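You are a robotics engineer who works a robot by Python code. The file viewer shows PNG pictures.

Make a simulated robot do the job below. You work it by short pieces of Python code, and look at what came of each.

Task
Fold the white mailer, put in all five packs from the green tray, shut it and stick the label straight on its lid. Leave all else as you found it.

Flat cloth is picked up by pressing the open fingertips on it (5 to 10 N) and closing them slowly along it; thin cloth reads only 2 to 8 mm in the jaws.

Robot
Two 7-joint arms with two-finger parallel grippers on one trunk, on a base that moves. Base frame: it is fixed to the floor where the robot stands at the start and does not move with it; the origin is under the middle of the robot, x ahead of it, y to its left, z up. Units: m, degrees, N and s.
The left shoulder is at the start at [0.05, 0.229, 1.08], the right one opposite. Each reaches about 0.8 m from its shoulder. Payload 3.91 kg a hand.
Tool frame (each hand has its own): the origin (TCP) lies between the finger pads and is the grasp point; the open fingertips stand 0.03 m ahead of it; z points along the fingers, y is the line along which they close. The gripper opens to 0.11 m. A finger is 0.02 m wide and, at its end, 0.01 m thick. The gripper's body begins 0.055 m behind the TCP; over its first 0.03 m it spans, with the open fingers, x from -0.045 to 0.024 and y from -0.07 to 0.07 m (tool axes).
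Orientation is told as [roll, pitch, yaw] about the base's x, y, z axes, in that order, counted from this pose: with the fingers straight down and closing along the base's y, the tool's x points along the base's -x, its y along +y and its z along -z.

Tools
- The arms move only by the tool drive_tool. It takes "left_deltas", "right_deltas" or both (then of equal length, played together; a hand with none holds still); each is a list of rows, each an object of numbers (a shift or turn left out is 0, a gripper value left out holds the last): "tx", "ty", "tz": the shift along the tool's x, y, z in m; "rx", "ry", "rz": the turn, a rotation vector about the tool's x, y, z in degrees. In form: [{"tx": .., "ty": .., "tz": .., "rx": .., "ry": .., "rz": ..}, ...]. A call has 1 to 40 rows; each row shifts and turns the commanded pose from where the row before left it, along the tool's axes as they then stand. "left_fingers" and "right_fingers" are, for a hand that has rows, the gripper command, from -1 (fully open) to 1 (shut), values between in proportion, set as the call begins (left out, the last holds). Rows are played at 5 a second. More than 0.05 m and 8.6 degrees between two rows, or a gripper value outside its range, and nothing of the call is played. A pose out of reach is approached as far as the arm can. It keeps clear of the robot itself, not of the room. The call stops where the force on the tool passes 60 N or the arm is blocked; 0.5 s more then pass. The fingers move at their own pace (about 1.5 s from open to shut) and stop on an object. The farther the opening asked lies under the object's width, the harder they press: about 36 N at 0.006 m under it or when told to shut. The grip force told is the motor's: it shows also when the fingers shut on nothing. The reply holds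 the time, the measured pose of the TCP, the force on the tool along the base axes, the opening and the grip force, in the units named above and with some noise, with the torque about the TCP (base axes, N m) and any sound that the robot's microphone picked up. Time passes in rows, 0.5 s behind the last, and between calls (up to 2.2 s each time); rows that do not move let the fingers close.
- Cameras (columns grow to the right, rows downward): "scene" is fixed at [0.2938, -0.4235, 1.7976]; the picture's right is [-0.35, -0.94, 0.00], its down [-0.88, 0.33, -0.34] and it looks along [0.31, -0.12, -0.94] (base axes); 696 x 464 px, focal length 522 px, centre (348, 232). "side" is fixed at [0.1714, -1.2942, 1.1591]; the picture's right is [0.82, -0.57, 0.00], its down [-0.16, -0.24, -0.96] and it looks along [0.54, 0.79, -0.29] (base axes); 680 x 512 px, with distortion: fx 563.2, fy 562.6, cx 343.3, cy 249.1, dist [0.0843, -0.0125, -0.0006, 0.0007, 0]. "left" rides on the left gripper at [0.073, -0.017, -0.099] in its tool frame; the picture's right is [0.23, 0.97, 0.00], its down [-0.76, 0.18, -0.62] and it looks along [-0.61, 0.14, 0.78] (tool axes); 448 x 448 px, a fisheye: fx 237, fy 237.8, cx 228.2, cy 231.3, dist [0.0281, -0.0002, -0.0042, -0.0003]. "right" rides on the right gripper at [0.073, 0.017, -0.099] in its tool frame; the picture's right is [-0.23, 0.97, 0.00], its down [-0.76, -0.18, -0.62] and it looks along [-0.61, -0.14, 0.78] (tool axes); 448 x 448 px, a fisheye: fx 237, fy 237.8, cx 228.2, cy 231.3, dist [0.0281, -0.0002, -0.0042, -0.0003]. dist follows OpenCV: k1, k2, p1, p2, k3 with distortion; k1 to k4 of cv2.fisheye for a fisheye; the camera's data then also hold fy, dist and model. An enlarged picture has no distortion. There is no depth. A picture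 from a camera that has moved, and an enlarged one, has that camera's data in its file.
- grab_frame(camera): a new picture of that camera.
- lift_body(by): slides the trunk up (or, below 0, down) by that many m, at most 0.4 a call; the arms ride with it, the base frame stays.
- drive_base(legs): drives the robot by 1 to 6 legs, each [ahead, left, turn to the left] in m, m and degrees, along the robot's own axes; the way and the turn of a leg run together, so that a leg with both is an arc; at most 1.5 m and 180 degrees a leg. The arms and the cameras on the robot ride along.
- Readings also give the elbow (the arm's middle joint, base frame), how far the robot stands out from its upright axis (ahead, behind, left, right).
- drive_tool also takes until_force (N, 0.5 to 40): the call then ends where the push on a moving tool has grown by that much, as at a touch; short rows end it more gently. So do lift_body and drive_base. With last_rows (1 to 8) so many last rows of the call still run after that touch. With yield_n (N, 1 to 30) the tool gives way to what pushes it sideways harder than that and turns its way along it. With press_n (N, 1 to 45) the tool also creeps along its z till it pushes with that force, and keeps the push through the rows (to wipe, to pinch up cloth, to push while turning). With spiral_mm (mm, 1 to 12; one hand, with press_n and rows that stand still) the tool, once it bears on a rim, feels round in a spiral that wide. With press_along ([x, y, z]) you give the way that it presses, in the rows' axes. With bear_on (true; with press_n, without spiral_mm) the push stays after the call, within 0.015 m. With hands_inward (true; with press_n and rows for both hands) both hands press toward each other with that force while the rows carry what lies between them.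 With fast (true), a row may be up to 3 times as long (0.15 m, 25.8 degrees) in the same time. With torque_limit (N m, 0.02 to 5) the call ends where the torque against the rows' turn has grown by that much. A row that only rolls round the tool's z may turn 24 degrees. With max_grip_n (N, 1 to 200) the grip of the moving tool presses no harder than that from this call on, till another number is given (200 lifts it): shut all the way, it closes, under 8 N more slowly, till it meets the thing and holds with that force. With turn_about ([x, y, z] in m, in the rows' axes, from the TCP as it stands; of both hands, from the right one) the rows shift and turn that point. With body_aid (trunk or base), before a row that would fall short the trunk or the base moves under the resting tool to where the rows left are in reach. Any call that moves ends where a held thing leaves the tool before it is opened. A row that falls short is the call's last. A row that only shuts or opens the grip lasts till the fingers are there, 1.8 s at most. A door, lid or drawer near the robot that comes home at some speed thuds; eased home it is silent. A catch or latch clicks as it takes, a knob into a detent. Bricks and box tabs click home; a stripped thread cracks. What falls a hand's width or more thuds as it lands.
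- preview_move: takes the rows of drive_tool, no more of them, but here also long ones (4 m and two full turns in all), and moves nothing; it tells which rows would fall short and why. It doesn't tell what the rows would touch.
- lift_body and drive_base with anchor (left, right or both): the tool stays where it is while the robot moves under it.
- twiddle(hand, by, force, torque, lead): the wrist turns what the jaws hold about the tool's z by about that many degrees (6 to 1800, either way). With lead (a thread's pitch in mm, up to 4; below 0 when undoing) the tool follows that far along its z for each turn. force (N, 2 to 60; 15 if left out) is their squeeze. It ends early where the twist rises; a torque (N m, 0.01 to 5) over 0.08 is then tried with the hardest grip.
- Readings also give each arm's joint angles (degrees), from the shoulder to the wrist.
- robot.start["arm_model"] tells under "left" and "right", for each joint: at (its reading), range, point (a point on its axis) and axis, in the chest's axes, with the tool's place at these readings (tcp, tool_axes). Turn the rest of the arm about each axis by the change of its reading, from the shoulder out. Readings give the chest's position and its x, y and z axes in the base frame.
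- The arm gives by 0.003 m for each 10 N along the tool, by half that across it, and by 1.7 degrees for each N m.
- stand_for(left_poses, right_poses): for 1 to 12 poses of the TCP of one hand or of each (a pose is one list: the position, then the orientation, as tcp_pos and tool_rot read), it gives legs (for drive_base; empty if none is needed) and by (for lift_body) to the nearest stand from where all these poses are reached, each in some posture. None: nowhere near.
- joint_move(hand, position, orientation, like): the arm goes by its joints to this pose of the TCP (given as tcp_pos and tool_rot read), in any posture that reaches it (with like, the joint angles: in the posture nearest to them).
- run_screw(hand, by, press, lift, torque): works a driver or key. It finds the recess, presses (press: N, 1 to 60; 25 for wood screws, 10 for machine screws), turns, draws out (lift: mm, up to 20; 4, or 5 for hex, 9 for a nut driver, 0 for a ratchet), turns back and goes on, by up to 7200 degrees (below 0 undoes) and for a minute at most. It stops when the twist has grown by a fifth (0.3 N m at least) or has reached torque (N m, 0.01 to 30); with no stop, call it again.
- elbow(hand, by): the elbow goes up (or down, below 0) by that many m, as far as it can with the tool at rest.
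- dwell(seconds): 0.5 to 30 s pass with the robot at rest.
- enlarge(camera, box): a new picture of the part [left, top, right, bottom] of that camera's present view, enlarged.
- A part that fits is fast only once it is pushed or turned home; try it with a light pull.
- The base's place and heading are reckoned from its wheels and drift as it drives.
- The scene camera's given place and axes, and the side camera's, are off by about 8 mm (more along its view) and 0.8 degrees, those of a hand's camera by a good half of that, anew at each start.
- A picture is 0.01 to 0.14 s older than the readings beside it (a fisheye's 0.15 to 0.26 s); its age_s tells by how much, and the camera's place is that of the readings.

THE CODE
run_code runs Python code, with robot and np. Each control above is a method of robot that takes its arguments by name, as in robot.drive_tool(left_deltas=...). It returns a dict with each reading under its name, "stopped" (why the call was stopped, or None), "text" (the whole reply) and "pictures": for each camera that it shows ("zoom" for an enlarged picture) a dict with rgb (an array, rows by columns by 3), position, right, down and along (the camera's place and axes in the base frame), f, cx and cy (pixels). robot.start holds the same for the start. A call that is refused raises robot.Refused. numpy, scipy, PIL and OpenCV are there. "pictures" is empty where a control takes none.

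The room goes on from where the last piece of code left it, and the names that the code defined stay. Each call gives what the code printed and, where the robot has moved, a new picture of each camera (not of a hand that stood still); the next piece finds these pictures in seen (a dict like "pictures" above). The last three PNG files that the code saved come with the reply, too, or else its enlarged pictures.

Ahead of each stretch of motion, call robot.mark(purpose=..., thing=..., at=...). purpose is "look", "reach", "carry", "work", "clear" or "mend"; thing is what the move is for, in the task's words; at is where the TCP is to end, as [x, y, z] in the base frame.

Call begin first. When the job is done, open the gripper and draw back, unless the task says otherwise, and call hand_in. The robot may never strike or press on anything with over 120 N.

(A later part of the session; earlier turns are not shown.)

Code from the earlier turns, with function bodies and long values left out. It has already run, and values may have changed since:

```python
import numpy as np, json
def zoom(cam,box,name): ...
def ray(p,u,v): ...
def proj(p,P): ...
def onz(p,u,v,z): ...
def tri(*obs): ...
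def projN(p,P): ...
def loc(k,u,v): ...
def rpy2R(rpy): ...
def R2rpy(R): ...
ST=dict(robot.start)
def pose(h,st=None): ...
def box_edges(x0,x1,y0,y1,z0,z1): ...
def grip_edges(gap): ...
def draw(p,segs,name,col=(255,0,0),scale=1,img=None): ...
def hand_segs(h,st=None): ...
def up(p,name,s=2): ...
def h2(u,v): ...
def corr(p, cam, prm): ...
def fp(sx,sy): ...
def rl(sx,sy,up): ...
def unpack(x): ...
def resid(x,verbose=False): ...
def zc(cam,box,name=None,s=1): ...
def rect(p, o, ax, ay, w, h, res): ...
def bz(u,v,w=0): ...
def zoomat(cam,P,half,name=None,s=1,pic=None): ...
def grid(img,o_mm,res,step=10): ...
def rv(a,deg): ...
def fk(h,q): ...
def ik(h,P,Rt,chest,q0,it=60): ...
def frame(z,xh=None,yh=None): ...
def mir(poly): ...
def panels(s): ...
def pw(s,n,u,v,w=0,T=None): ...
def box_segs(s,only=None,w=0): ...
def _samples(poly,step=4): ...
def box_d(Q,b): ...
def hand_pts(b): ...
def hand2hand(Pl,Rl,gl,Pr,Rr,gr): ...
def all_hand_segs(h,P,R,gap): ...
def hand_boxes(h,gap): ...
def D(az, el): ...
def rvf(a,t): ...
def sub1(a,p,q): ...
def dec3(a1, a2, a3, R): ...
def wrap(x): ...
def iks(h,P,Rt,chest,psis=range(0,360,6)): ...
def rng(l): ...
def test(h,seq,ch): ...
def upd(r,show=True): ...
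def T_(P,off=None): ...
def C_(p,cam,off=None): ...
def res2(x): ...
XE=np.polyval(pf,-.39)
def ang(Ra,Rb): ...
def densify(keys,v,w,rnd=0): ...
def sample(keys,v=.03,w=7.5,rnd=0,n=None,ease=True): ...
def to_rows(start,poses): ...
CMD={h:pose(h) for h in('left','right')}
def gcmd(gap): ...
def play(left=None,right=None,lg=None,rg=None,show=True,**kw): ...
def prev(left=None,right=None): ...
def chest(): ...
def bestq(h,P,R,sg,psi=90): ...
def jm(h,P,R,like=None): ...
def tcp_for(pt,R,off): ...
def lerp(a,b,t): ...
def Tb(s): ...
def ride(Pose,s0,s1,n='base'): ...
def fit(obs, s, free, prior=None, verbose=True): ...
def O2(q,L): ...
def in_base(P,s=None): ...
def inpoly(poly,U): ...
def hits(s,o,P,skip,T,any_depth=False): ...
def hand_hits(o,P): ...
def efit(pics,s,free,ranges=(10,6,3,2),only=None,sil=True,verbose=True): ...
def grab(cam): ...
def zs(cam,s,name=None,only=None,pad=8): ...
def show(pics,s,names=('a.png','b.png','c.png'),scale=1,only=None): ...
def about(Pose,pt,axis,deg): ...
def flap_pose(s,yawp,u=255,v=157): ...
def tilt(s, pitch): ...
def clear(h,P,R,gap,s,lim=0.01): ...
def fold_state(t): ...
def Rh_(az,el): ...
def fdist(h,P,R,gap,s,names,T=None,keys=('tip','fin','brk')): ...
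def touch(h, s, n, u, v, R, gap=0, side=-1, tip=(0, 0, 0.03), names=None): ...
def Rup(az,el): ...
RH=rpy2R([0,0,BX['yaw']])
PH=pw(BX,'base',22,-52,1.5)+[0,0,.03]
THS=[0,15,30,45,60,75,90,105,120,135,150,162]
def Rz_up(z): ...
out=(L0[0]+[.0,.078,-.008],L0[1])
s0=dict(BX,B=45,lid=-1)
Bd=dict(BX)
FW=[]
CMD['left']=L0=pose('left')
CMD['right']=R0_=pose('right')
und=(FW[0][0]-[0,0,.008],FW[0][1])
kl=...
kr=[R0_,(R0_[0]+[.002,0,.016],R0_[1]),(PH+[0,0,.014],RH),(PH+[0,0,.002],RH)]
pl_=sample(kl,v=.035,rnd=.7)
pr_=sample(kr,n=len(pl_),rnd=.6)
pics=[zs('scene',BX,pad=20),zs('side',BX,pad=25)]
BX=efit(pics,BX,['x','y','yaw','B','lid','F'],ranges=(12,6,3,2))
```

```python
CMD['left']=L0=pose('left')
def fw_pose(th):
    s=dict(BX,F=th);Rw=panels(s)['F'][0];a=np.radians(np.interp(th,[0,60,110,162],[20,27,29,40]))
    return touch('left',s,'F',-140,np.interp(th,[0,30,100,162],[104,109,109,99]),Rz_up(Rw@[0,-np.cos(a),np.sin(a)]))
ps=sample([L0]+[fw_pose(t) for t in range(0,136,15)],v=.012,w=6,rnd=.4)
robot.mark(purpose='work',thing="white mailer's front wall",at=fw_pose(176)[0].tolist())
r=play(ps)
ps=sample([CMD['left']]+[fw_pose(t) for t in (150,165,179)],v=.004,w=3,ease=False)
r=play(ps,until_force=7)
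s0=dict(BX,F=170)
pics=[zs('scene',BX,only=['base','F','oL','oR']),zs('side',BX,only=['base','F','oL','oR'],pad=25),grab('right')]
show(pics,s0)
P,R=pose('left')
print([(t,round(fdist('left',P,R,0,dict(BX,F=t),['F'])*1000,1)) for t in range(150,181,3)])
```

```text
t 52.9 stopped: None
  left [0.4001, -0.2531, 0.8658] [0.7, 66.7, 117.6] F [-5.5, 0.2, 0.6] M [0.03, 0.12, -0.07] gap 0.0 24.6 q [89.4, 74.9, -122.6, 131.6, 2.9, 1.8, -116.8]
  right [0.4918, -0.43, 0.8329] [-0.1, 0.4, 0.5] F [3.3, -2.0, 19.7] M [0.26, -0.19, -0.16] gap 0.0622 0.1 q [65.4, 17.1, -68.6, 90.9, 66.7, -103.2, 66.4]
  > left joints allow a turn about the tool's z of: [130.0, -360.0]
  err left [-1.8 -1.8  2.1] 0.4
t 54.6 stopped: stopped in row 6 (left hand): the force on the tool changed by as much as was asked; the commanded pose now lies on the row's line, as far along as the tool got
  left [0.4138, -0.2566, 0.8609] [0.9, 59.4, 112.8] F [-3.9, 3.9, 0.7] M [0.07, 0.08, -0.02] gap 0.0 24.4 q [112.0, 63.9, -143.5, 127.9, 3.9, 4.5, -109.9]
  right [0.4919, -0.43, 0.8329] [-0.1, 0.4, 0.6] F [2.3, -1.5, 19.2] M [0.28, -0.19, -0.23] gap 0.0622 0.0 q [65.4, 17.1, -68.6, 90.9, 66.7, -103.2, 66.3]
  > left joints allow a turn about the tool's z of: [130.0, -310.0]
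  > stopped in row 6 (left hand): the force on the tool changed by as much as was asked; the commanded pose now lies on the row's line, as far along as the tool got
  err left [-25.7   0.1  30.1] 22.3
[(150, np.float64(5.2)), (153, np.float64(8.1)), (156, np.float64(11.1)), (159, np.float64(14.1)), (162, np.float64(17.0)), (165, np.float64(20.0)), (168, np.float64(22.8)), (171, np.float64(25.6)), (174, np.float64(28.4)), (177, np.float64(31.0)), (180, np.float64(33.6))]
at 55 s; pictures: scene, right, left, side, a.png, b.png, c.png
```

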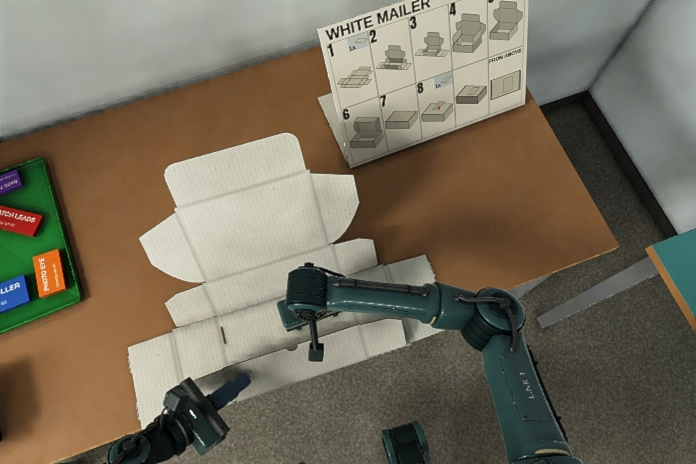

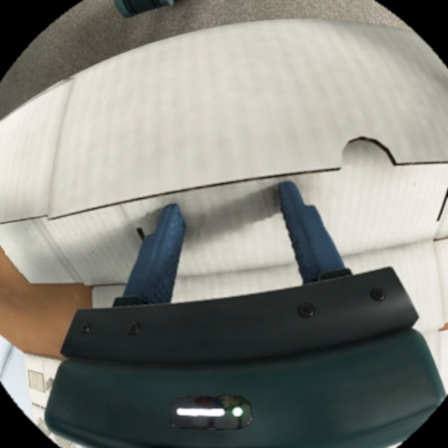

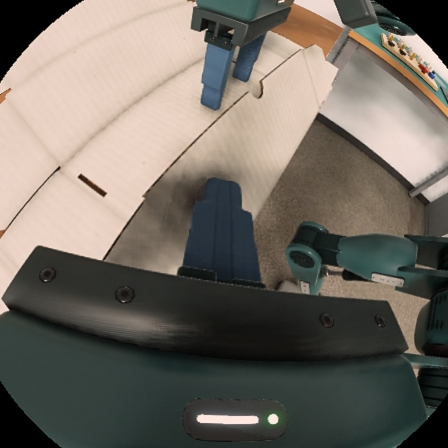

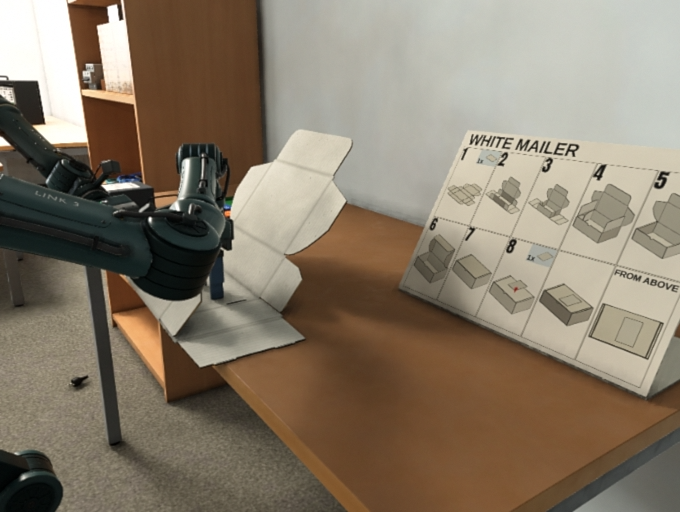

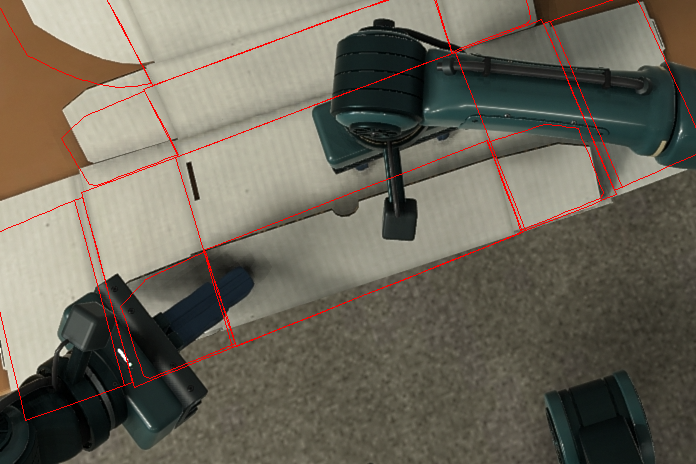

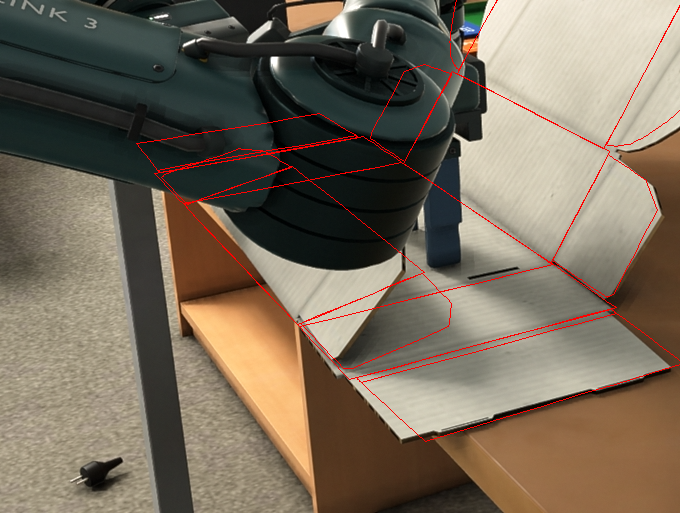

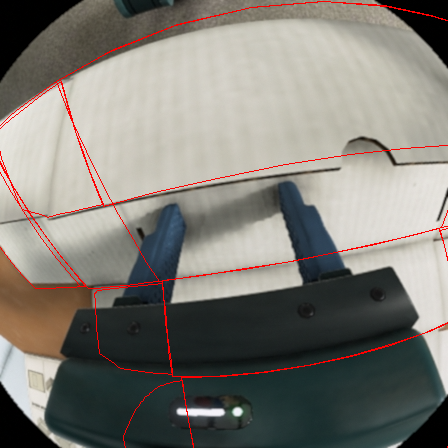

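```python
s0=dict(BX,F=135,yaw=-1.3,x=BX['x']+.004)
pics=[zs('scene',BX),zs('side',BX,pad=15),grab('right'),grab('left')]
BX=efit(pics[:2],s0,['x','y','yaw','B','F'],ranges=(10,6,3,2))
BX=efit(pics[:3],BX,['x','y','yaw','B','F','eFR','eFL','pitch','roll'],ranges=(4,3,2),sil=False)
print(clear('left',*pose('left'),0,BX,.012),ST['left_elbow'])
for y in(-.1,-.38,-.68): print(in_base(np.array([XE,y,.8])))
show([pics[0],pics[2],pics[3]],BX)
```

```text
{'x': (0.4759, 0.1), 'y': (-0.3764, 0.2), 'yaw': (-2.4, 0.0), 'B': (51.9, 0.0), 'F': (176.6, 6.9)} n 615 med 0.59
{'x': (0.4758, 0.1), 'y': (-0.3764, 0.1), 'yaw': (-2.4, 0.0), 'B': (51.2, 0.1), 'F': (176.5, 0.4), 'eFR': (-13.3, 0.8), 'eFL': (2.4, 20.0), 'pitch': (0.6, 0.1), 'roll': (0.2, 0.0)} n 1199 med 0.7
{} [0.2234, 0.1098, 1.1203]
[-70.4 273.7  -2. ]
[-58.8  -6.1  -1.2]
[ -46.3 -305.8   -0.4]
at 55 s; pictures: a.png, b.png, c.png
```

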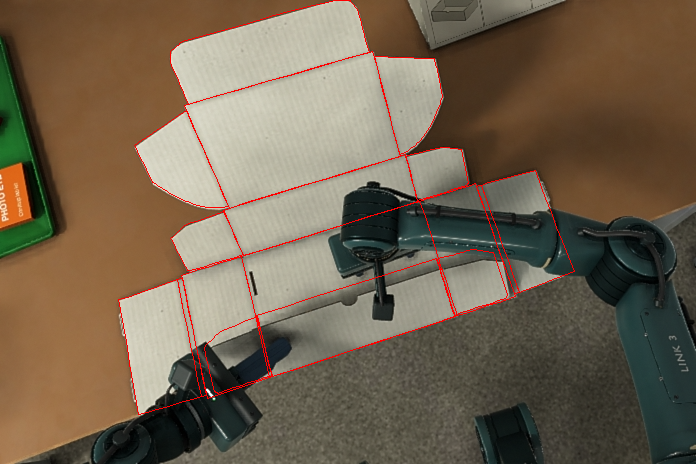

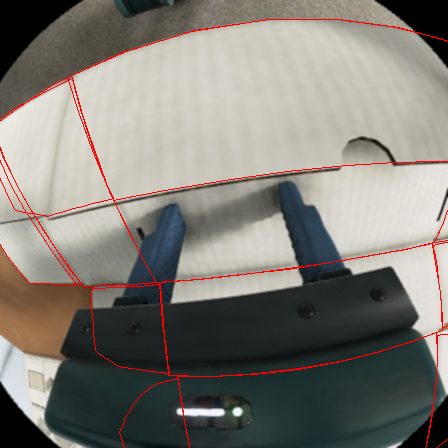

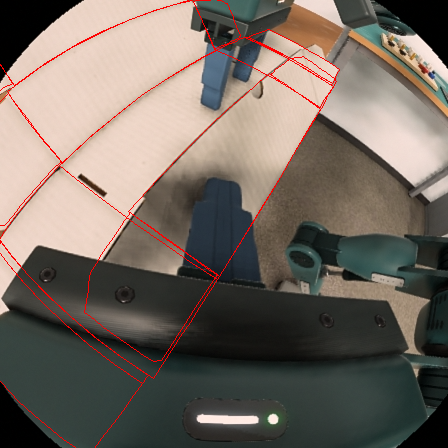

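```python
BX.update(F=135,eFR=0,eFL=0,pitch=0,roll=0)
BX=fit([(pics[2],49,219,'F',-163.5,-125,-1.5),(pics[3],143,199,'F',-163.5,125,-1.5),(pics[3],303,54,'F',-163.5,-125,-1.5)],BX,['F'])
print(clear('left',*pose('left'),0,BX,.012))
P,R=pose('left');T=panels(BX);print('tip in wall frame',T['F'][0].T@(P+R@[0,0,.03]-T['F'][1])*1000, 'force in wall frame',T['F'][0].T@ST['left_contact_force'])
show([pics[0],pics[2],pics[3]],BX,only=['F','eFL','eFR','base'])
```

```text
{'F': 135.5925} [-0.7  0.6  1.6 -2.6 -1.8 -6.1]
{'tip+/F': 6.9, 'tip-/F': 0.7}
tip in wall frame [-131.7407   93.5293  -12.982 ] force in wall frame [ 2.4098  3.7342 -3.3404]
at 55 s; pictures: a.png, b.png, c.png
```

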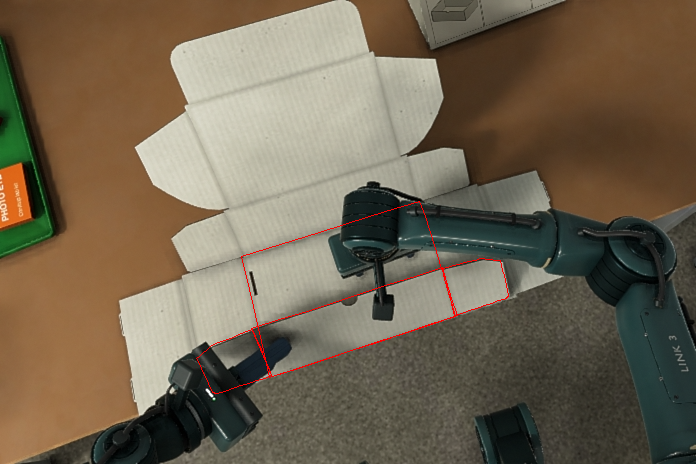

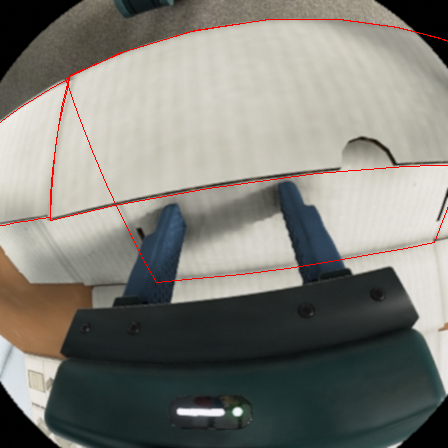

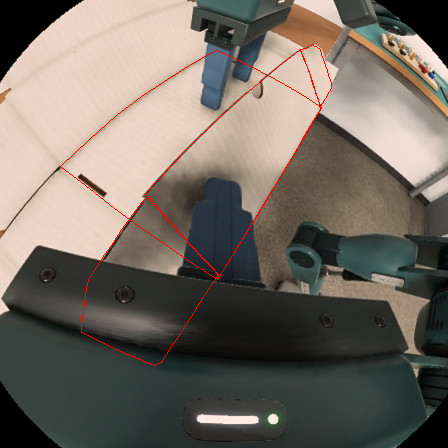

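```python
CMD['left']=L0=pose('left')
def fw_pose2(th):
    s=dict(BX,F=th);Rw=panels(s)['F'][0];a=np.radians(np.interp(th,[136,175],[35,42]))
    return touch('left',s,'F',-132.5,95,Rz_up(Rw@[0,-np.cos(a),np.sin(a)]))
ks=[fw_pose2(t) for t in (146,157,168,179)]
print([np.round(k[0],3) for k in ks],clear('left',*ks[-1],0,dict(BX,F=179)),clear('right',*pose('right'),.062,dict(BX,F=179)))
ps=sample([L0]+ks,v=.005,w=4,ease=False)
r=play(ps,until_force=12)
P,R=pose('left')
print([(t,round(fdist('left',P,R,0,dict(BX,F=t),['F'])*1000,1)) for t in range(150,181,3)])
pics=[zs('scene',BX,only=['base','F','oL','oR']),zs('side',BX,only=['base','F','oL','oR'],pad=25),grab('right')]
show(pics,dict(BX,F=175),only=['F','eFL','eFR','base'])
```

```text
[array([ 0.423, -0.255,  0.855]), array([ 0.432, -0.256,  0.85 ]), array([ 0.441, -0.257,  0.842]), array([ 0.448, -0.258,  0.831])] {'tip+/base': 1.1, 'tip-/base': 1.2, 'tip+/F': 0.3, 'tip-/F': 0.1, 'tip+/table': 3.5, 'tip-/table': 3.5} {'tip+/base': -0.6, 'tip-/base': -0.5, 'tip+/F': 6.0, 'tip-/F': 9.7, 'tip+/table': 2.4, 'tip-/table': 2.5}
t 56.2 stopped: stopped in row 6 (left hand): the force on the tool changed by as much as was asked; the commanded pose now lies on the row's line, as far along as the tool got
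  left [0.4241, -0.2578, 0.8598] [-0.2, 58.5, 106.9] F [-2.8, 4.0, 5.2] M [0.02, -0.01, -0.01] gap 0.0 24.6 q [112.9, 60.2, -144.2, 123.0, 2.3, 11.2, -108.9]
  right [0.4919, -0.4301, 0.8329] [-0.1, 0.4, 0.6] F [2.5, -2.9, 20.4] M [0.28, -0.19, -0.18] gap 0.0622 0.0 q [65.4, 17.2, -68.6, 90.8, 66.6, -103.2, 66.3]
  > left joints allow a turn about the tool's z of: [120.0, -290.0]
  > stopped in row 6 (left hand): the force on the tool changed by as much as was asked; the commanded pose now lies on the row's line, as far along as the tool got
  err left [-23.6   0.   28.4] 21.3
[(150, np.float64(6.8)), (153, np.float64(9.5)), (156, np.float64(12.3)), (159, np.float64(15.0)), (162, np.float64(17.7)), (165, np.float64(20.2)), (168, np.float64(22.8)), (171, np.float64(25.3)), (174, np.float64(27.7)), (177, np.float64(30.0)), (180, np.float64(32.2))]
at 56 s; pictures: scene, left, side, a.png, b.png, c.png
```

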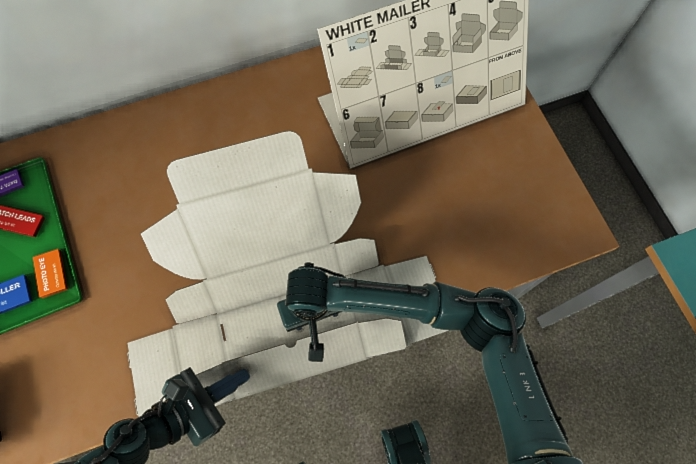

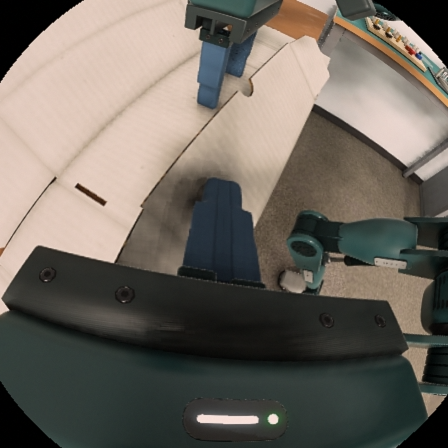

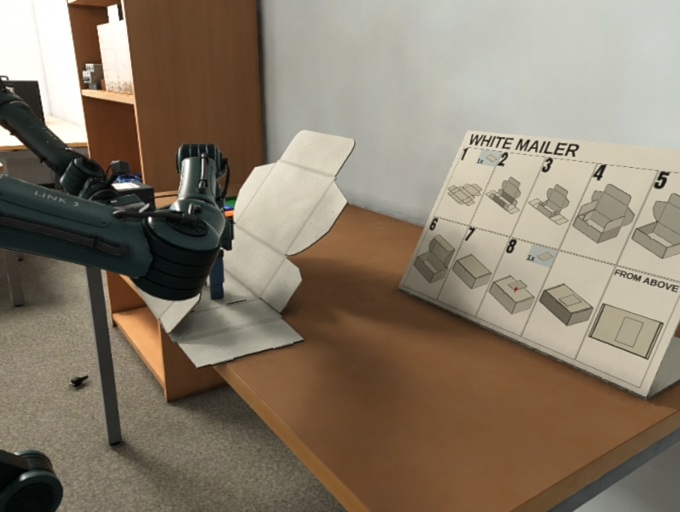

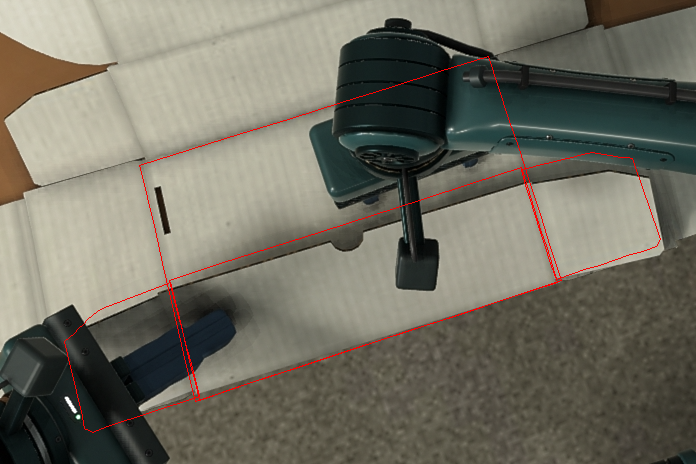

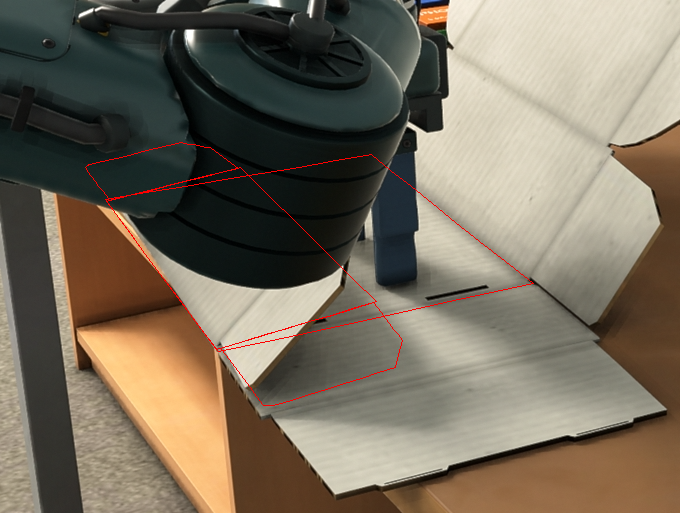

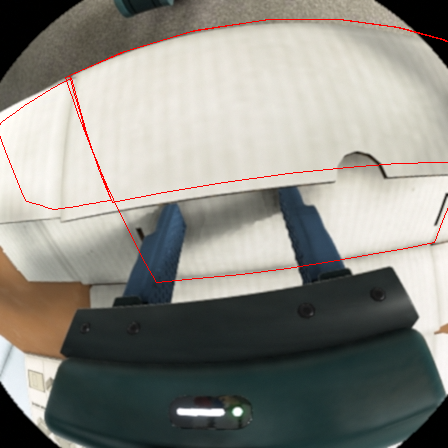

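```python
for i in range(3):
    r=upd(robot.dwell(seconds=6))
```

```text
t 62.2 stopped: None
  left [0.424, -0.258, 0.8599] [-0.1, 58.5, 106.8] F [-3.7, 4.0, 4.6] M [0.01, 0.01, -0.03] gap 0.0 25.0 q [112.9, 60.1, -144.2, 123.0, 2.4, 11.1, -108.9]
  right [0.4919, -0.4302, 0.8328] [-0.1, 0.4, 0.6] F [1.5, -2.9, 20.9] M [0.26, -0.22, -0.15] gap 0.0622 0.1 q [65.4, 17.2, -68.6, 90.8, 66.7, -103.2, 66.2]
t 68.2 stopped: None
  left [0.424, -0.2582, 0.8599] [-0.1, 58.5, 106.8] F [-2.9, 3.8, 4.5] M [0.0, -0.01, 0.02] gap 0.0 24.3 q [112.8, 60.1, -144.1, 123.0, 2.4, 11.1, -108.9]
  right [0.4919, -0.4302, 0.8328] [-0.1, 0.4, 0.6] F [3.0, -1.8, 21.3] M [0.21, -0.23, -0.2] gap 0.0622 0.1 q [65.4, 17.2, -68.6, 90.8, 66.7, -103.2, 66.2]
t 74.2 stopped: None
  left [0.424, -0.2583, 0.8599] [-0.1, 58.5, 106.8] F [-2.7, 3.1, 3.7] M [-0.02, 0.01, 0.01] gap 0.0 24.3 q [112.8, 60.1, -144.1, 123.0, 2.4, 11.1, -108.9]
  right [0.4919, -0.4302, 0.8328] [-0.1, 0.4, 0.6] F [2.7, -1.3, 21.6] M [0.24, -0.22, -0.14] gap 0.0622 0.1 q [65.4, 17.2, -68.6, 90.8, 66.7, -103.2, 66.2]
at 74 s; pictures: scene, side
```

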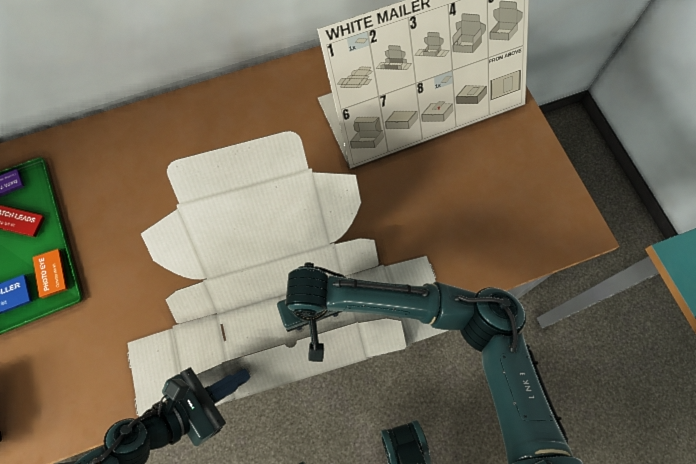

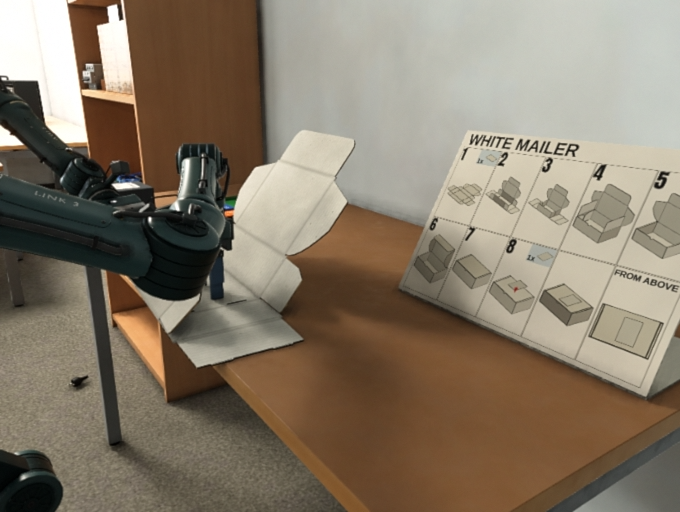

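```python
pics=[zs('scene',BX),zs('side',BX,pad=15)]
BX=efit(pics,dict(BX,F=140),['x','y','yaw','B','lid'],ranges=(6,3,2))
CMD['left']=L0=pose('left')
def fw_pose3(th,v,a):
    s=dict(BX,F=th);Rw=panels(s)['F'][0];a=np.radians(a)
    return touch('left',s,'F',-135,v,Rz_up(Rw@[0,-np.cos(a),np.sin(a)]))
RE=Rup(-88,15)
end=touch('left',dict(BX,F=50),'eFL',-130,178,RE)
ks=[fw_pose3(122,100,31),fw_pose3(100,106,28),fw_pose3(80,110,26),fw_pose3(60,112,22),end]
ps=sample([L0]+ks,v=.013,w=6,rnd=.5);print(len(ps))
ps+=[ps[-1]]*2
prev(ps)
robot.mark(purpose='reach',thing="white mailer's left front ear",at=end[0].tolist())
r=play(ps)
pics=[zs('scene',BX,only=['base','F','oL','oR','eFL','eFR'],pad=25),grab('left'),grab('right')]
show(pics,dict(BX,F=75),only=['F','eFL','eFR','base'])
```

```text
{'x': (0.4785, 0.1), 'y': (-0.3764, 0.2), 'yaw': (-3.6, 0.0), 'B': (52.4, 0.2), 'lid': (-1.2, 0.3)} n 620 med 0.57
14
every row is in reach
t 77.7 stopped: None
  left [0.3636, -0.1608, 0.8319] [1.3, 74.8, 93.6] F [1.0, 0.0, -0.8] M [0.02, 0.0, 0.01] gap 0.0 25.2 q [62.3, 81.6, -99.3, 108.6, -12.1, 52.9, -119.7]
  right [0.4919, -0.4302, 0.8329] [-0.1, 0.6, 0.7] F [1.6, -1.3, 20.2] M [0.22, -0.21, -0.16] gap 0.0622 0.1 q [65.4, 17.1, -68.6, 90.9, 66.7, -103.3, 66.2]
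  > left joints allow a turn about the tool's z of: [50.0, -300.0]
  err left [ 1.7  1.1 -2.5] 0.5
at 78 s; pictures: scene, left, side, a.png, b.png, c.png
```

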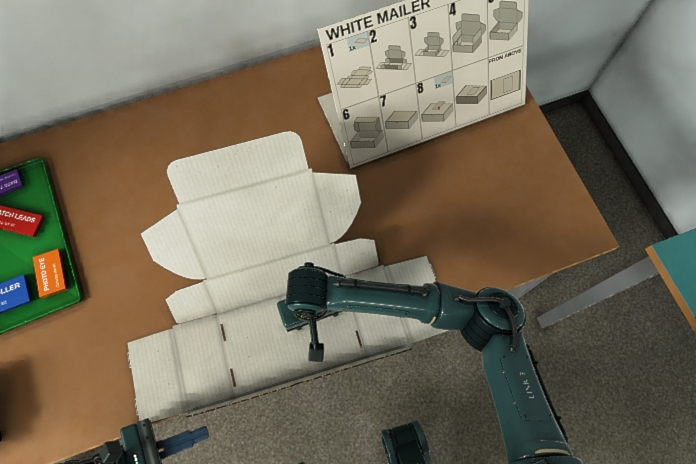

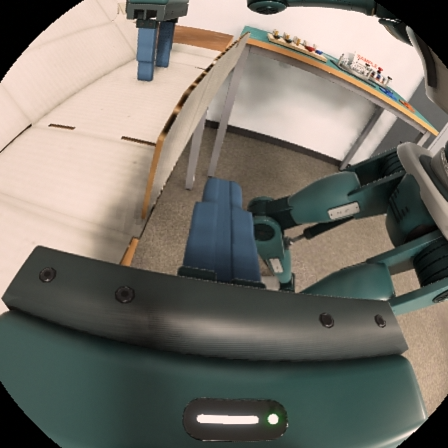

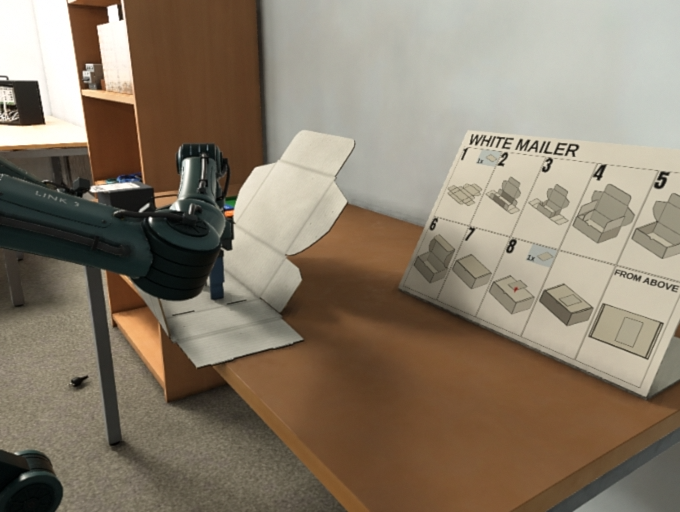

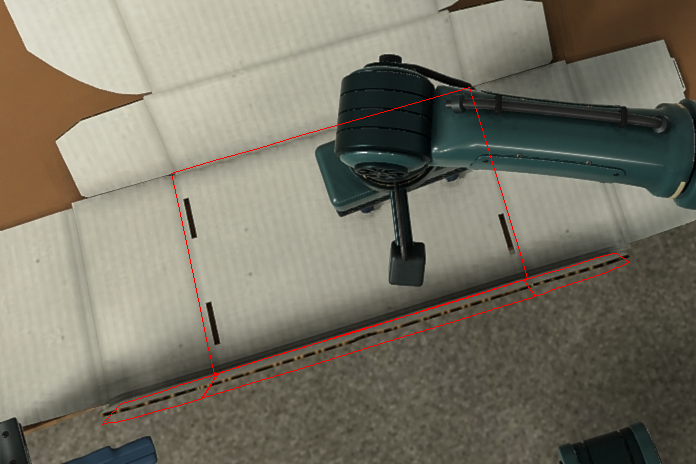

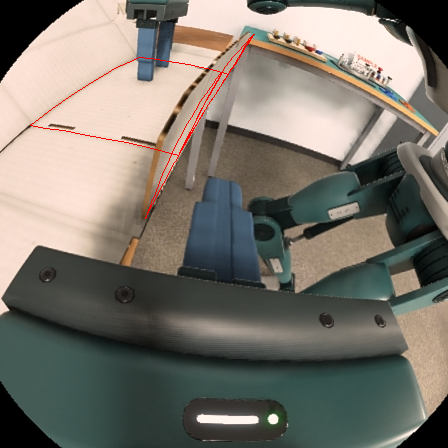

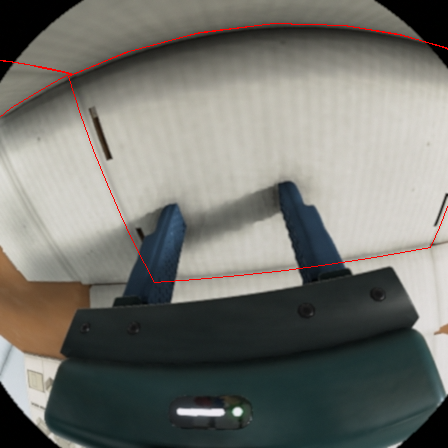

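```python
def fitF(BX):
    p=zs('scene',BX,only=['F','eFL','eFR'],pad=20);return p
BX=fit([(pics[0],104,414,'eFL',-145.7,201),(pics[0],627,255,'eFR',-145.7,-201),(pics[0],209,384,'F',-163.5,125)],dict(BX,F=80),['F'])
R0_=pose('right');CMD['right']=R0_
k=(R0_[0]+[-.007,0,0],rv([0,0,1],4.5)@R0_[1])
robot.mark(purpose='mend',thing='white mailer',at=k[0].tolist())
r=play(right=sample([R0_,k],n=7),press_n=20,bear_on=True)
s0=dict(BX,yaw=-.5,x=BX['x']-.007)
pics=[zs('scene',BX),zs('side',BX,pad=15),grab('left')]
BX=efit(pics[:2],s0,['x','y','yaw','B'],ranges=(12,8,4,2),only=['B','eBL','eBR','lid','T','fL','fR','iL','iR','oL','oR'])
for y in(-.1,-.38,-.68): print(in_base(np.array([XE,y,.8])))
pf_=fitF(BX)
show([pics[0],pf_,pics[2]],BX)
```

```text
{'F': 81.6262} [-3.4  0.4 -0.3 -1.3 -8.4  1.5]
t 79.4 stopped: None
  left [0.3638, -0.1609, 0.8316] [1.5, 74.8, 93.6] F [-0.6, 0.6, 0.9] M [0.03, 0.01, -0.01] gap 0.0 25.1 q [62.2, 81.6, -99.3, 108.6, -12.0, 52.8, -119.7]
  right [0.4873, -0.4315, 0.8331] [-0.1, 0.0, 4.7] F [6.6, 0.0, 18.2] M [-0.01, -0.23, -0.14] gap 0.0622 0.0 q [65.3, 17.9, -69.0, 92.9, 66.7, -103.1, 63.5]
  > right joints allow a turn about the tool's z of: [110.0, -240.0]
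  err right [ 2.4 -1.3  0.2] 0.8
{'x': (0.4742, 0.1), 'y': (-0.3766, 0.2), 'yaw': (-3.0, 0.0), 'B': (52.2, 0.1)} n 488 med 0.56
[-71.5 273.3  -1.9]
[-57.1  -6.3  -1.9]
[ -41.6 -305.9   -1.9]
at 79 s; pictures: scene, right, side, a.png, b.png, c.png
```

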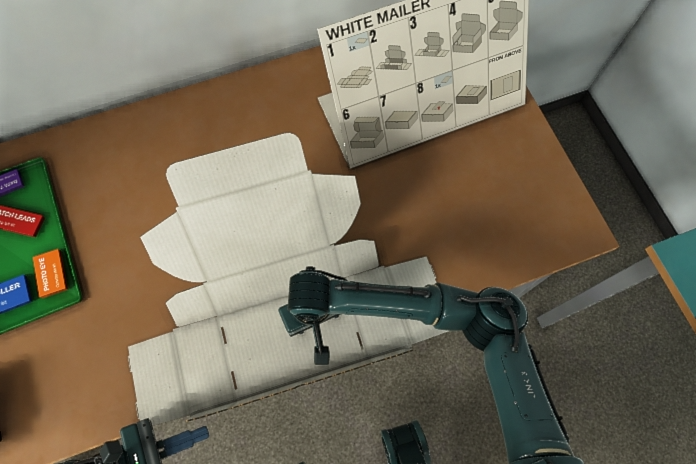

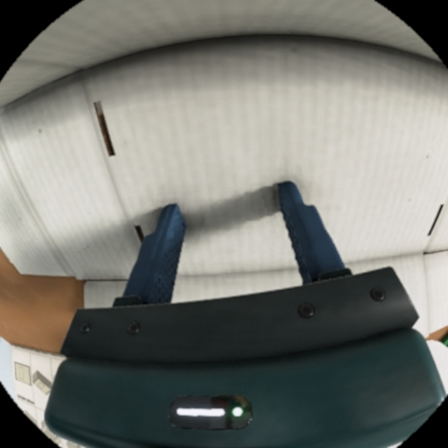

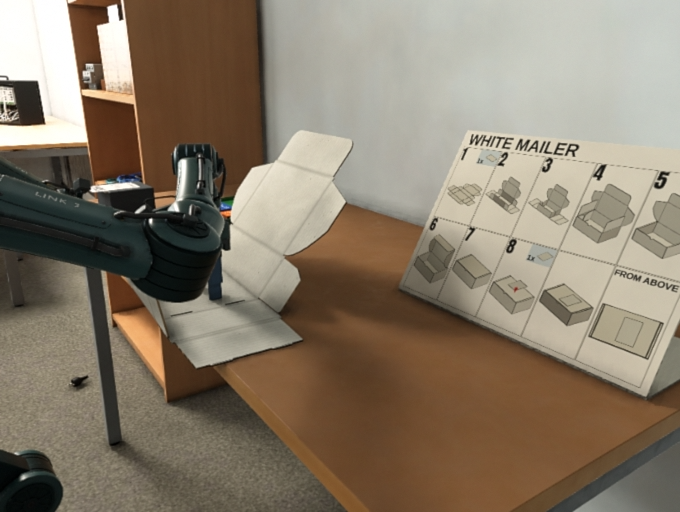

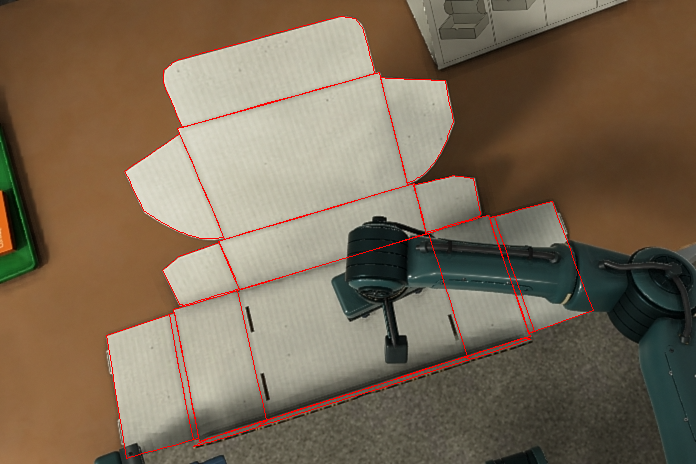

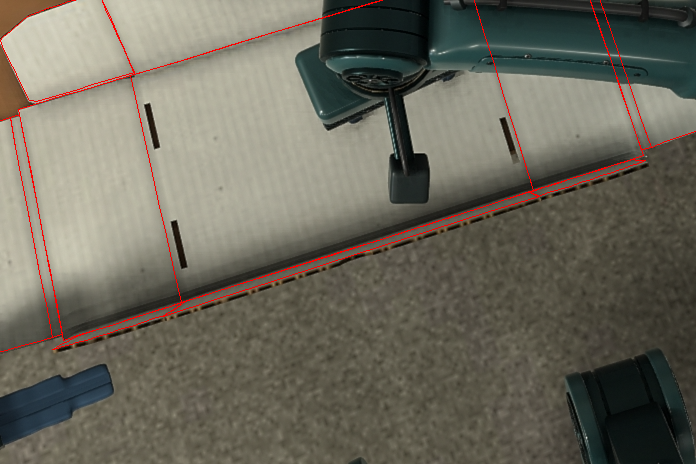

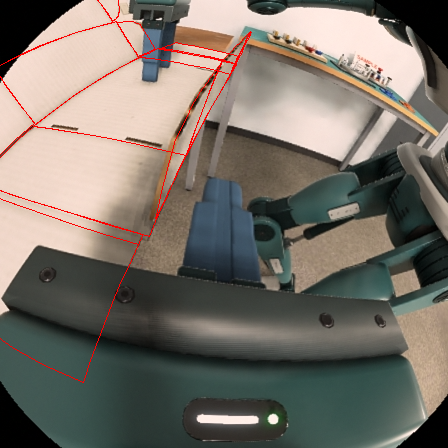

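```python
BX['F']=77
CMD['left']=L0=pose('left')
RE=Rup(-90,20)
ks=[]
for ph in (0,20,40,60,80,100,115,130):
    s=dict(BX,F=np.interp(ph,[0,30,80,130],[76,81,80,74]),eFL=ph)
    p=touch('left',s,'eFL',-126,178,RE);ks.append(p);print(ph,np.round(p[0],3),clear('left',*p,0,s,.008),hand2hand(*p,0,*pose('right'),.062))
ps=sample([L0]+ks,v=.013,w=5,rnd=.3);ps+=[ps[-1]]*10
prev(ps)
robot.mark(purpose='work',thing="white mailer's left front ear",at=ps[-1][0].tolist())
r=play(ps)
pics=[zs('scene',BX,only=['base','F','oL','eFL'],pad=25),grab('left'),grab('right')]
show(pics,dict(BX,F=74,eFL=130),only=['F','eFL','eFR','base'])
```

```text
0 [ 0.376 -0.165  0.851] {'tip-/eFL': 0.2, 'fin-/eFL': 0.4} (198, ('tip-', 'body'))
20 [ 0.399 -0.165  0.856] {'tip-/eFL': 0.1, 'fin-/eFL': 7.0} (190, ('tip-', 'body'))
40 [ 0.419 -0.172  0.859] {'tip+/eFL': 6.8, 'tip-/eFL': 0.1} (179, ('tip-', 'body'))
60 [ 0.434 -0.187  0.862] {'tip+/eFL': 3.9, 'tip-/eFL': 0.0} (162, ('tip-', 'body'))
80 [ 0.442 -0.207  0.864] {'tip+/eFL': 1.7, 'tip-/eFL': 0.1} (142, ('tip-', 'body'))
100 [ 0.441 -0.225  0.866] {'tip+/eFL': 0.1, 'tip-/eFL': 1.9} (123, ('tip-', 'body'))
115 [ 0.437 -0.237  0.867] {'tip+/eFL': 0.1, 'tip-/eFL': 4.7} (112, ('tip-', 'body'))
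130 [ 0.429 -0.249  0.867] {'tip+/eFL': 0.1, 'tip-/eFL': 6.3} (101, ('tip-', 'body'))
every row is in reach
t 84.3 stopped: None
  left [0.4277, -0.2483, 0.8673] [-0.5, 69.7, 89.4] F [0.3, 0.8, 0.7] M [-0.02, 0.03, -0.03] gap 0.0 24.5 q [75.1, 66.4, -100.0, 108.6, -21.8, 42.2, -98.5]
  right [0.4872, -0.4315, 0.8331] [0.0, 0.3, 4.7] F [5.7, -1.9, 18.7] M [0.1, -0.28, -0.15] gap 0.0622 0.1 q [65.4, 17.8, -68.9, 92.8, 67.0, -103.3, 63.4]
  > left joints allow a turn about the tool's z of: [80.0, -300.0]
  err left [-1.6  1.1  0.5] 0.4
at 84 s; pictures: scene, left, side, a.png, b.png, c.png
```

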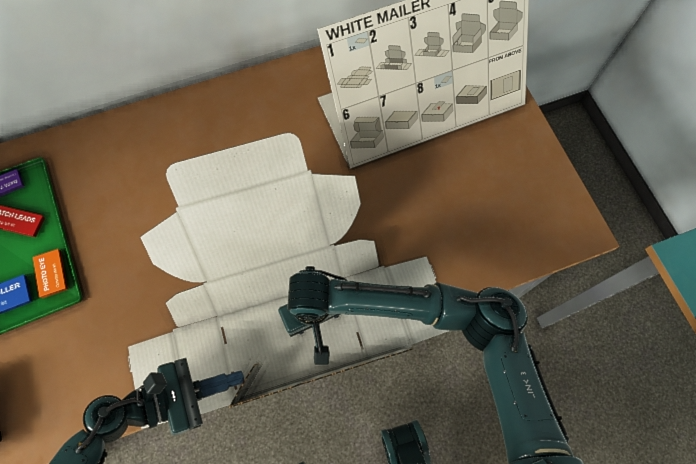

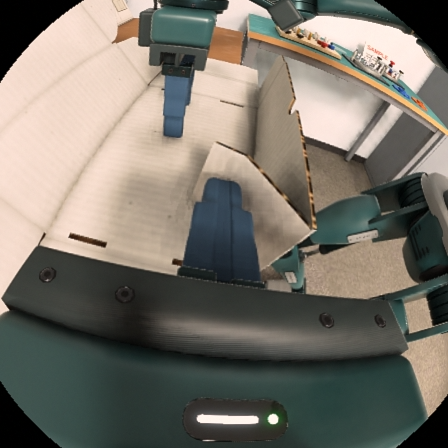

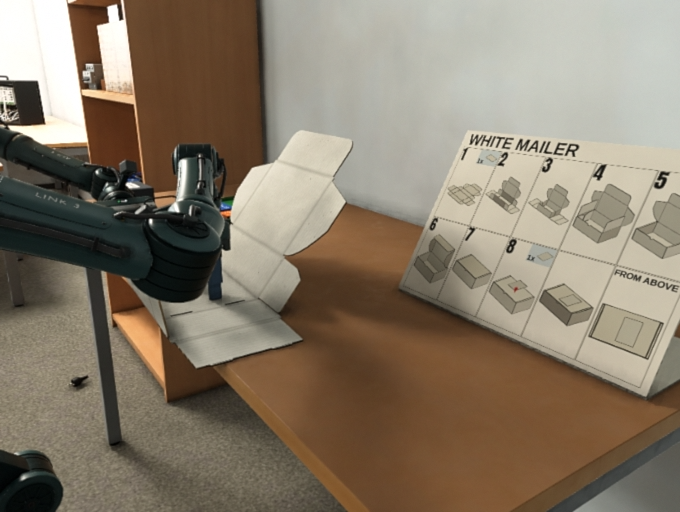

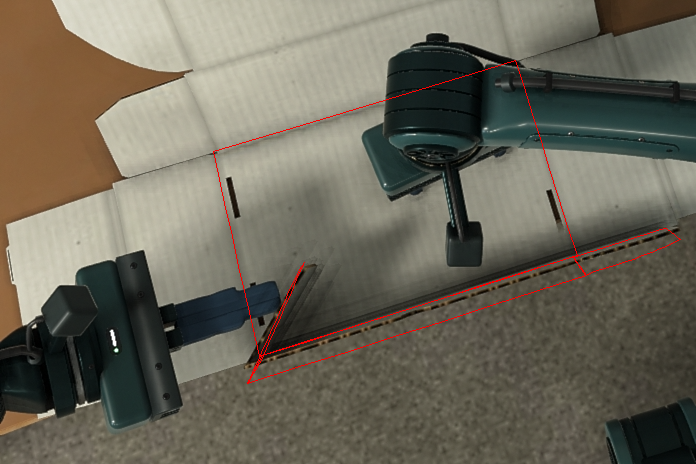

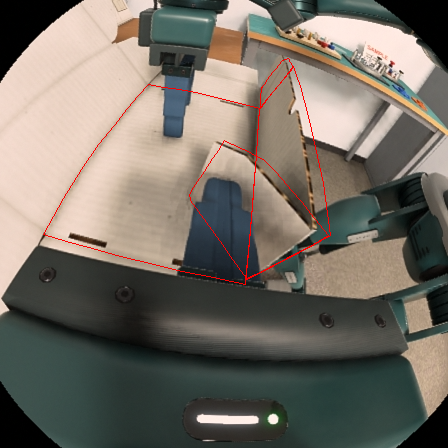

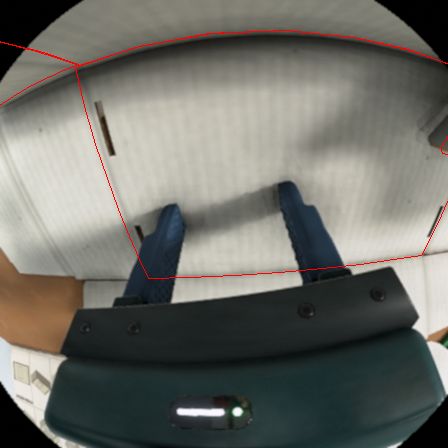

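```python
CMD['left']=L0=pose('left')
RE2=Rup(-84,22)
ks=[]
for ph in (0,20,40,60,80,100,115,128):
    s=dict(BX,B=np.interp(ph,[0,30,80,128],[52,58,58,55]),eBL=ph,eFL=65)
    p=touch('left',s,'eBL',128,178,RE2);ks.append(p);print(ph,np.round(p[0],3),clear('left',*p,0,s,.008),hand2hand(*p,0,*pose('right'),.062))
test('left',[('e0',*ks[0])],chest())
def tipk(u,v,w,R,s=None): return (pw(s or BX,'base',u,v,w)-R@[0,0,.03],R)
S1=dict(BX,eFL=65)
beh=(ks[0][0]+np.array([.009,0,-.004]),RE2)
tr=[L0,tipk(-30,165,54,RE),tipk(20,205,45,RE),tipk(115,218,28,RE2),tipk(138,205,24,RE2),beh]
p1=sample(tr,v=.028,rnd=.45)
for p in p1: print(np.round(p[0],3),clear('left',*p,0,S1,.008))
p2=sample([beh]+ks[1:],v=.014,rnd=.3)
ps=p1+p2+[p2[-1]]*10;print(len(ps))
prev(ps)
```

```text
0 [ 0.615 -0.178  0.83 ] {'tip+/eBL': 5.7, 'fin+/eBL': 0.1} (201, ('tip+', 'body'))
20 [ 0.585 -0.175  0.853] {'tip+/eBL': 0.0, 'fin+/eBL': 4.0} (185, ('tip+', 'body'))
40 [ 0.566 -0.179  0.864] {'tip+/eBL': 0.1, 'tip-/eBL': 6.5} (172, ('tip+', 'body'))
60 [ 0.552 -0.192  0.873] {'tip+/eBL': 0.1, 'tip-/eBL': 4.3} (155, ('tip+', 'body'))
80 [ 0.542 -0.21   0.879] {'tip+/eBL': 0.2, 'tip-/eBL': 2.7} (134, ('tip+', 'body'))
100 [ 0.54  -0.233  0.881] {'tip+/eBL': 0.1, 'tip-/eBL': 0.2} (112, ('tip+', 'body'))
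115 [ 0.543 -0.246  0.879] {'tip+/eBL': 2.0, 'tip-/eBL': 0.1} (100, ('tip+', 'body'))
128 [ 0.547 -0.257  0.876] {'tip+/eBL': 3.8, 'tip-/eBL': 0.1} (91, ('tip+', 'body'))
e0       | q6+ [[42, 180]] [64, 41, -75, 51, -32, 71, -98] | q6- [[42, 48], [84, 180]] [64, 41, -75, 51, 148, -71, 82]
[ 0.432 -0.236  0.867] {'tip+/eFL': -0.3, 'fin+/eFL': -7.9, 'tip-/eFL': 2.1, 'fin-/eFL': -8.9}
[ 0.441 -0.212  0.867] {'tip+/eFL': -5.8, 'fin+/eFL': 5.6, 'tip-/eFL': -6.3, 'fin-/eFL': 1.2}
[ 0.452 -0.189  0.866] {'tip+/eFL': -0.3, 'tip-/eFL': -2.5}
[ 0.469 -0.171  0.863] {}
[ 0.49  -0.156  0.86 ] {}
[ 0.512 -0.145  0.856] {}
[ 0.538 -0.142  0.851] {}
[ 0.563 -0.14   0.847] {}
[ 0.588 -0.139  0.843] {}
[ 0.61  -0.147  0.838] {'tip+/eBL': 6.8}
[ 0.622 -0.166  0.831] {}
[ 0.624 -0.178  0.826] {'tip+/table': 5.3, 'tip-/table': 5.3, 'aux/table': 6.6}
35
every row is in reach
at 84 s; pictures: scene, side
```

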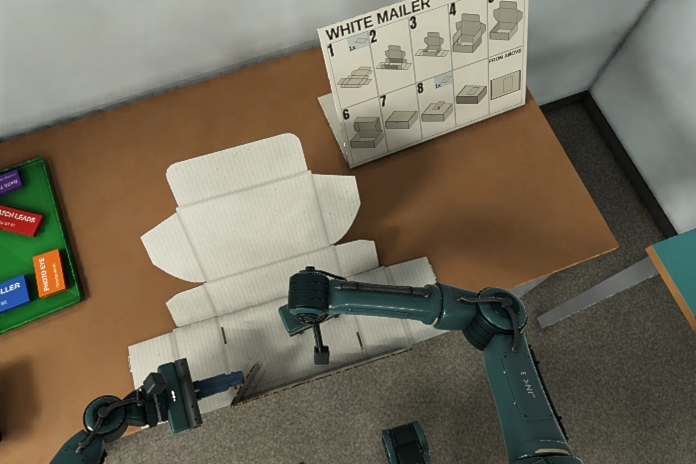

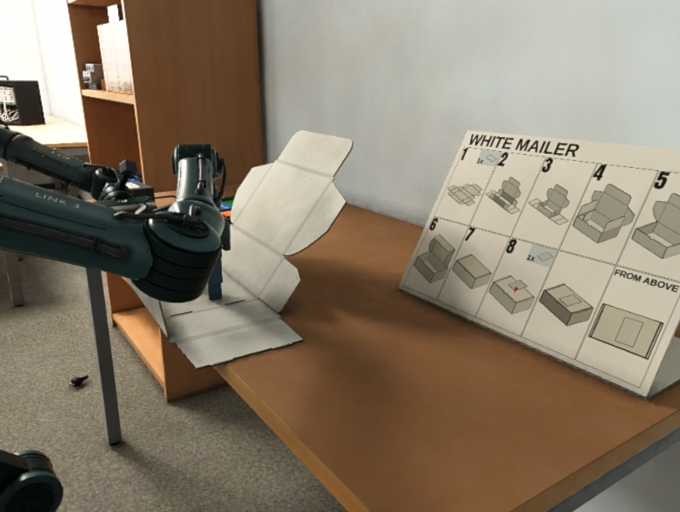

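```python
ks=[touch('left',dict(BX,B=np.interp(ph,[0,30,80,128],[52,58,58,55]),eBL=ph),'eBL',137,178,RE2) for ph in (0,20,40,60,80,100,115,128)]
beh=(ks[0][0]+np.array([.009,0,-.002]),RE2)
tr=[L0,tipk(-30,165,54,RE),tipk(20,205,47,RE),tipk(118,221,34,RE2),tipk(145,208,30,RE2),beh]
p1=sample(tr,v=.028,rnd=.45)
print([clear('left',*p,0,S1,.008) for p in p1[5:]])
p2=sample([beh]+ks[1:],v=.014,rnd=.3)
robot.mark(purpose='work',thing="white mailer's left back ear",at=p2[-1][0].tolist())
r=play(p1+p2+[p2[-1]]*10)
pics=[zs('scene',BX,only=['base','F','oL','eFL','B','eBL'],pad=15),grab('left'),zs('side',BX,pad=15)]
show(pics,dict(BX,F=76,eFL=65,B=55,eBL=128))
```

```text
[{}, {}, {}, {}, {}, {}, {}]
t 91.4 stopped: None
  left [0.5514, -0.2572, 0.8848] [0.1, 68.3, 96.2] F [1.3, 1.2, 0.5] M [-0.02, -0.02, 0.01] gap 0.0 24.5 q [80.8, 51.2, -99.8, 85.2, -18.3, 46.2, -93.5]
  right [0.4868, -0.4315, 0.8331] [-0.1, 0.3, 5.0] F [3.8, -1.6, 19.7] M [0.25, -0.15, -0.14] gap 0.0622 0.0 q [65.3, 17.8, -69.0, 92.7, 66.8, -103.2, 63.3]
  > left joints allow a turn about the tool's z of: [90.0, -300.0]
  err left [-1.2  0.1  1. ] 0.3
at 91 s; pictures: scene, left, side, a.png, b.png, c.png
```

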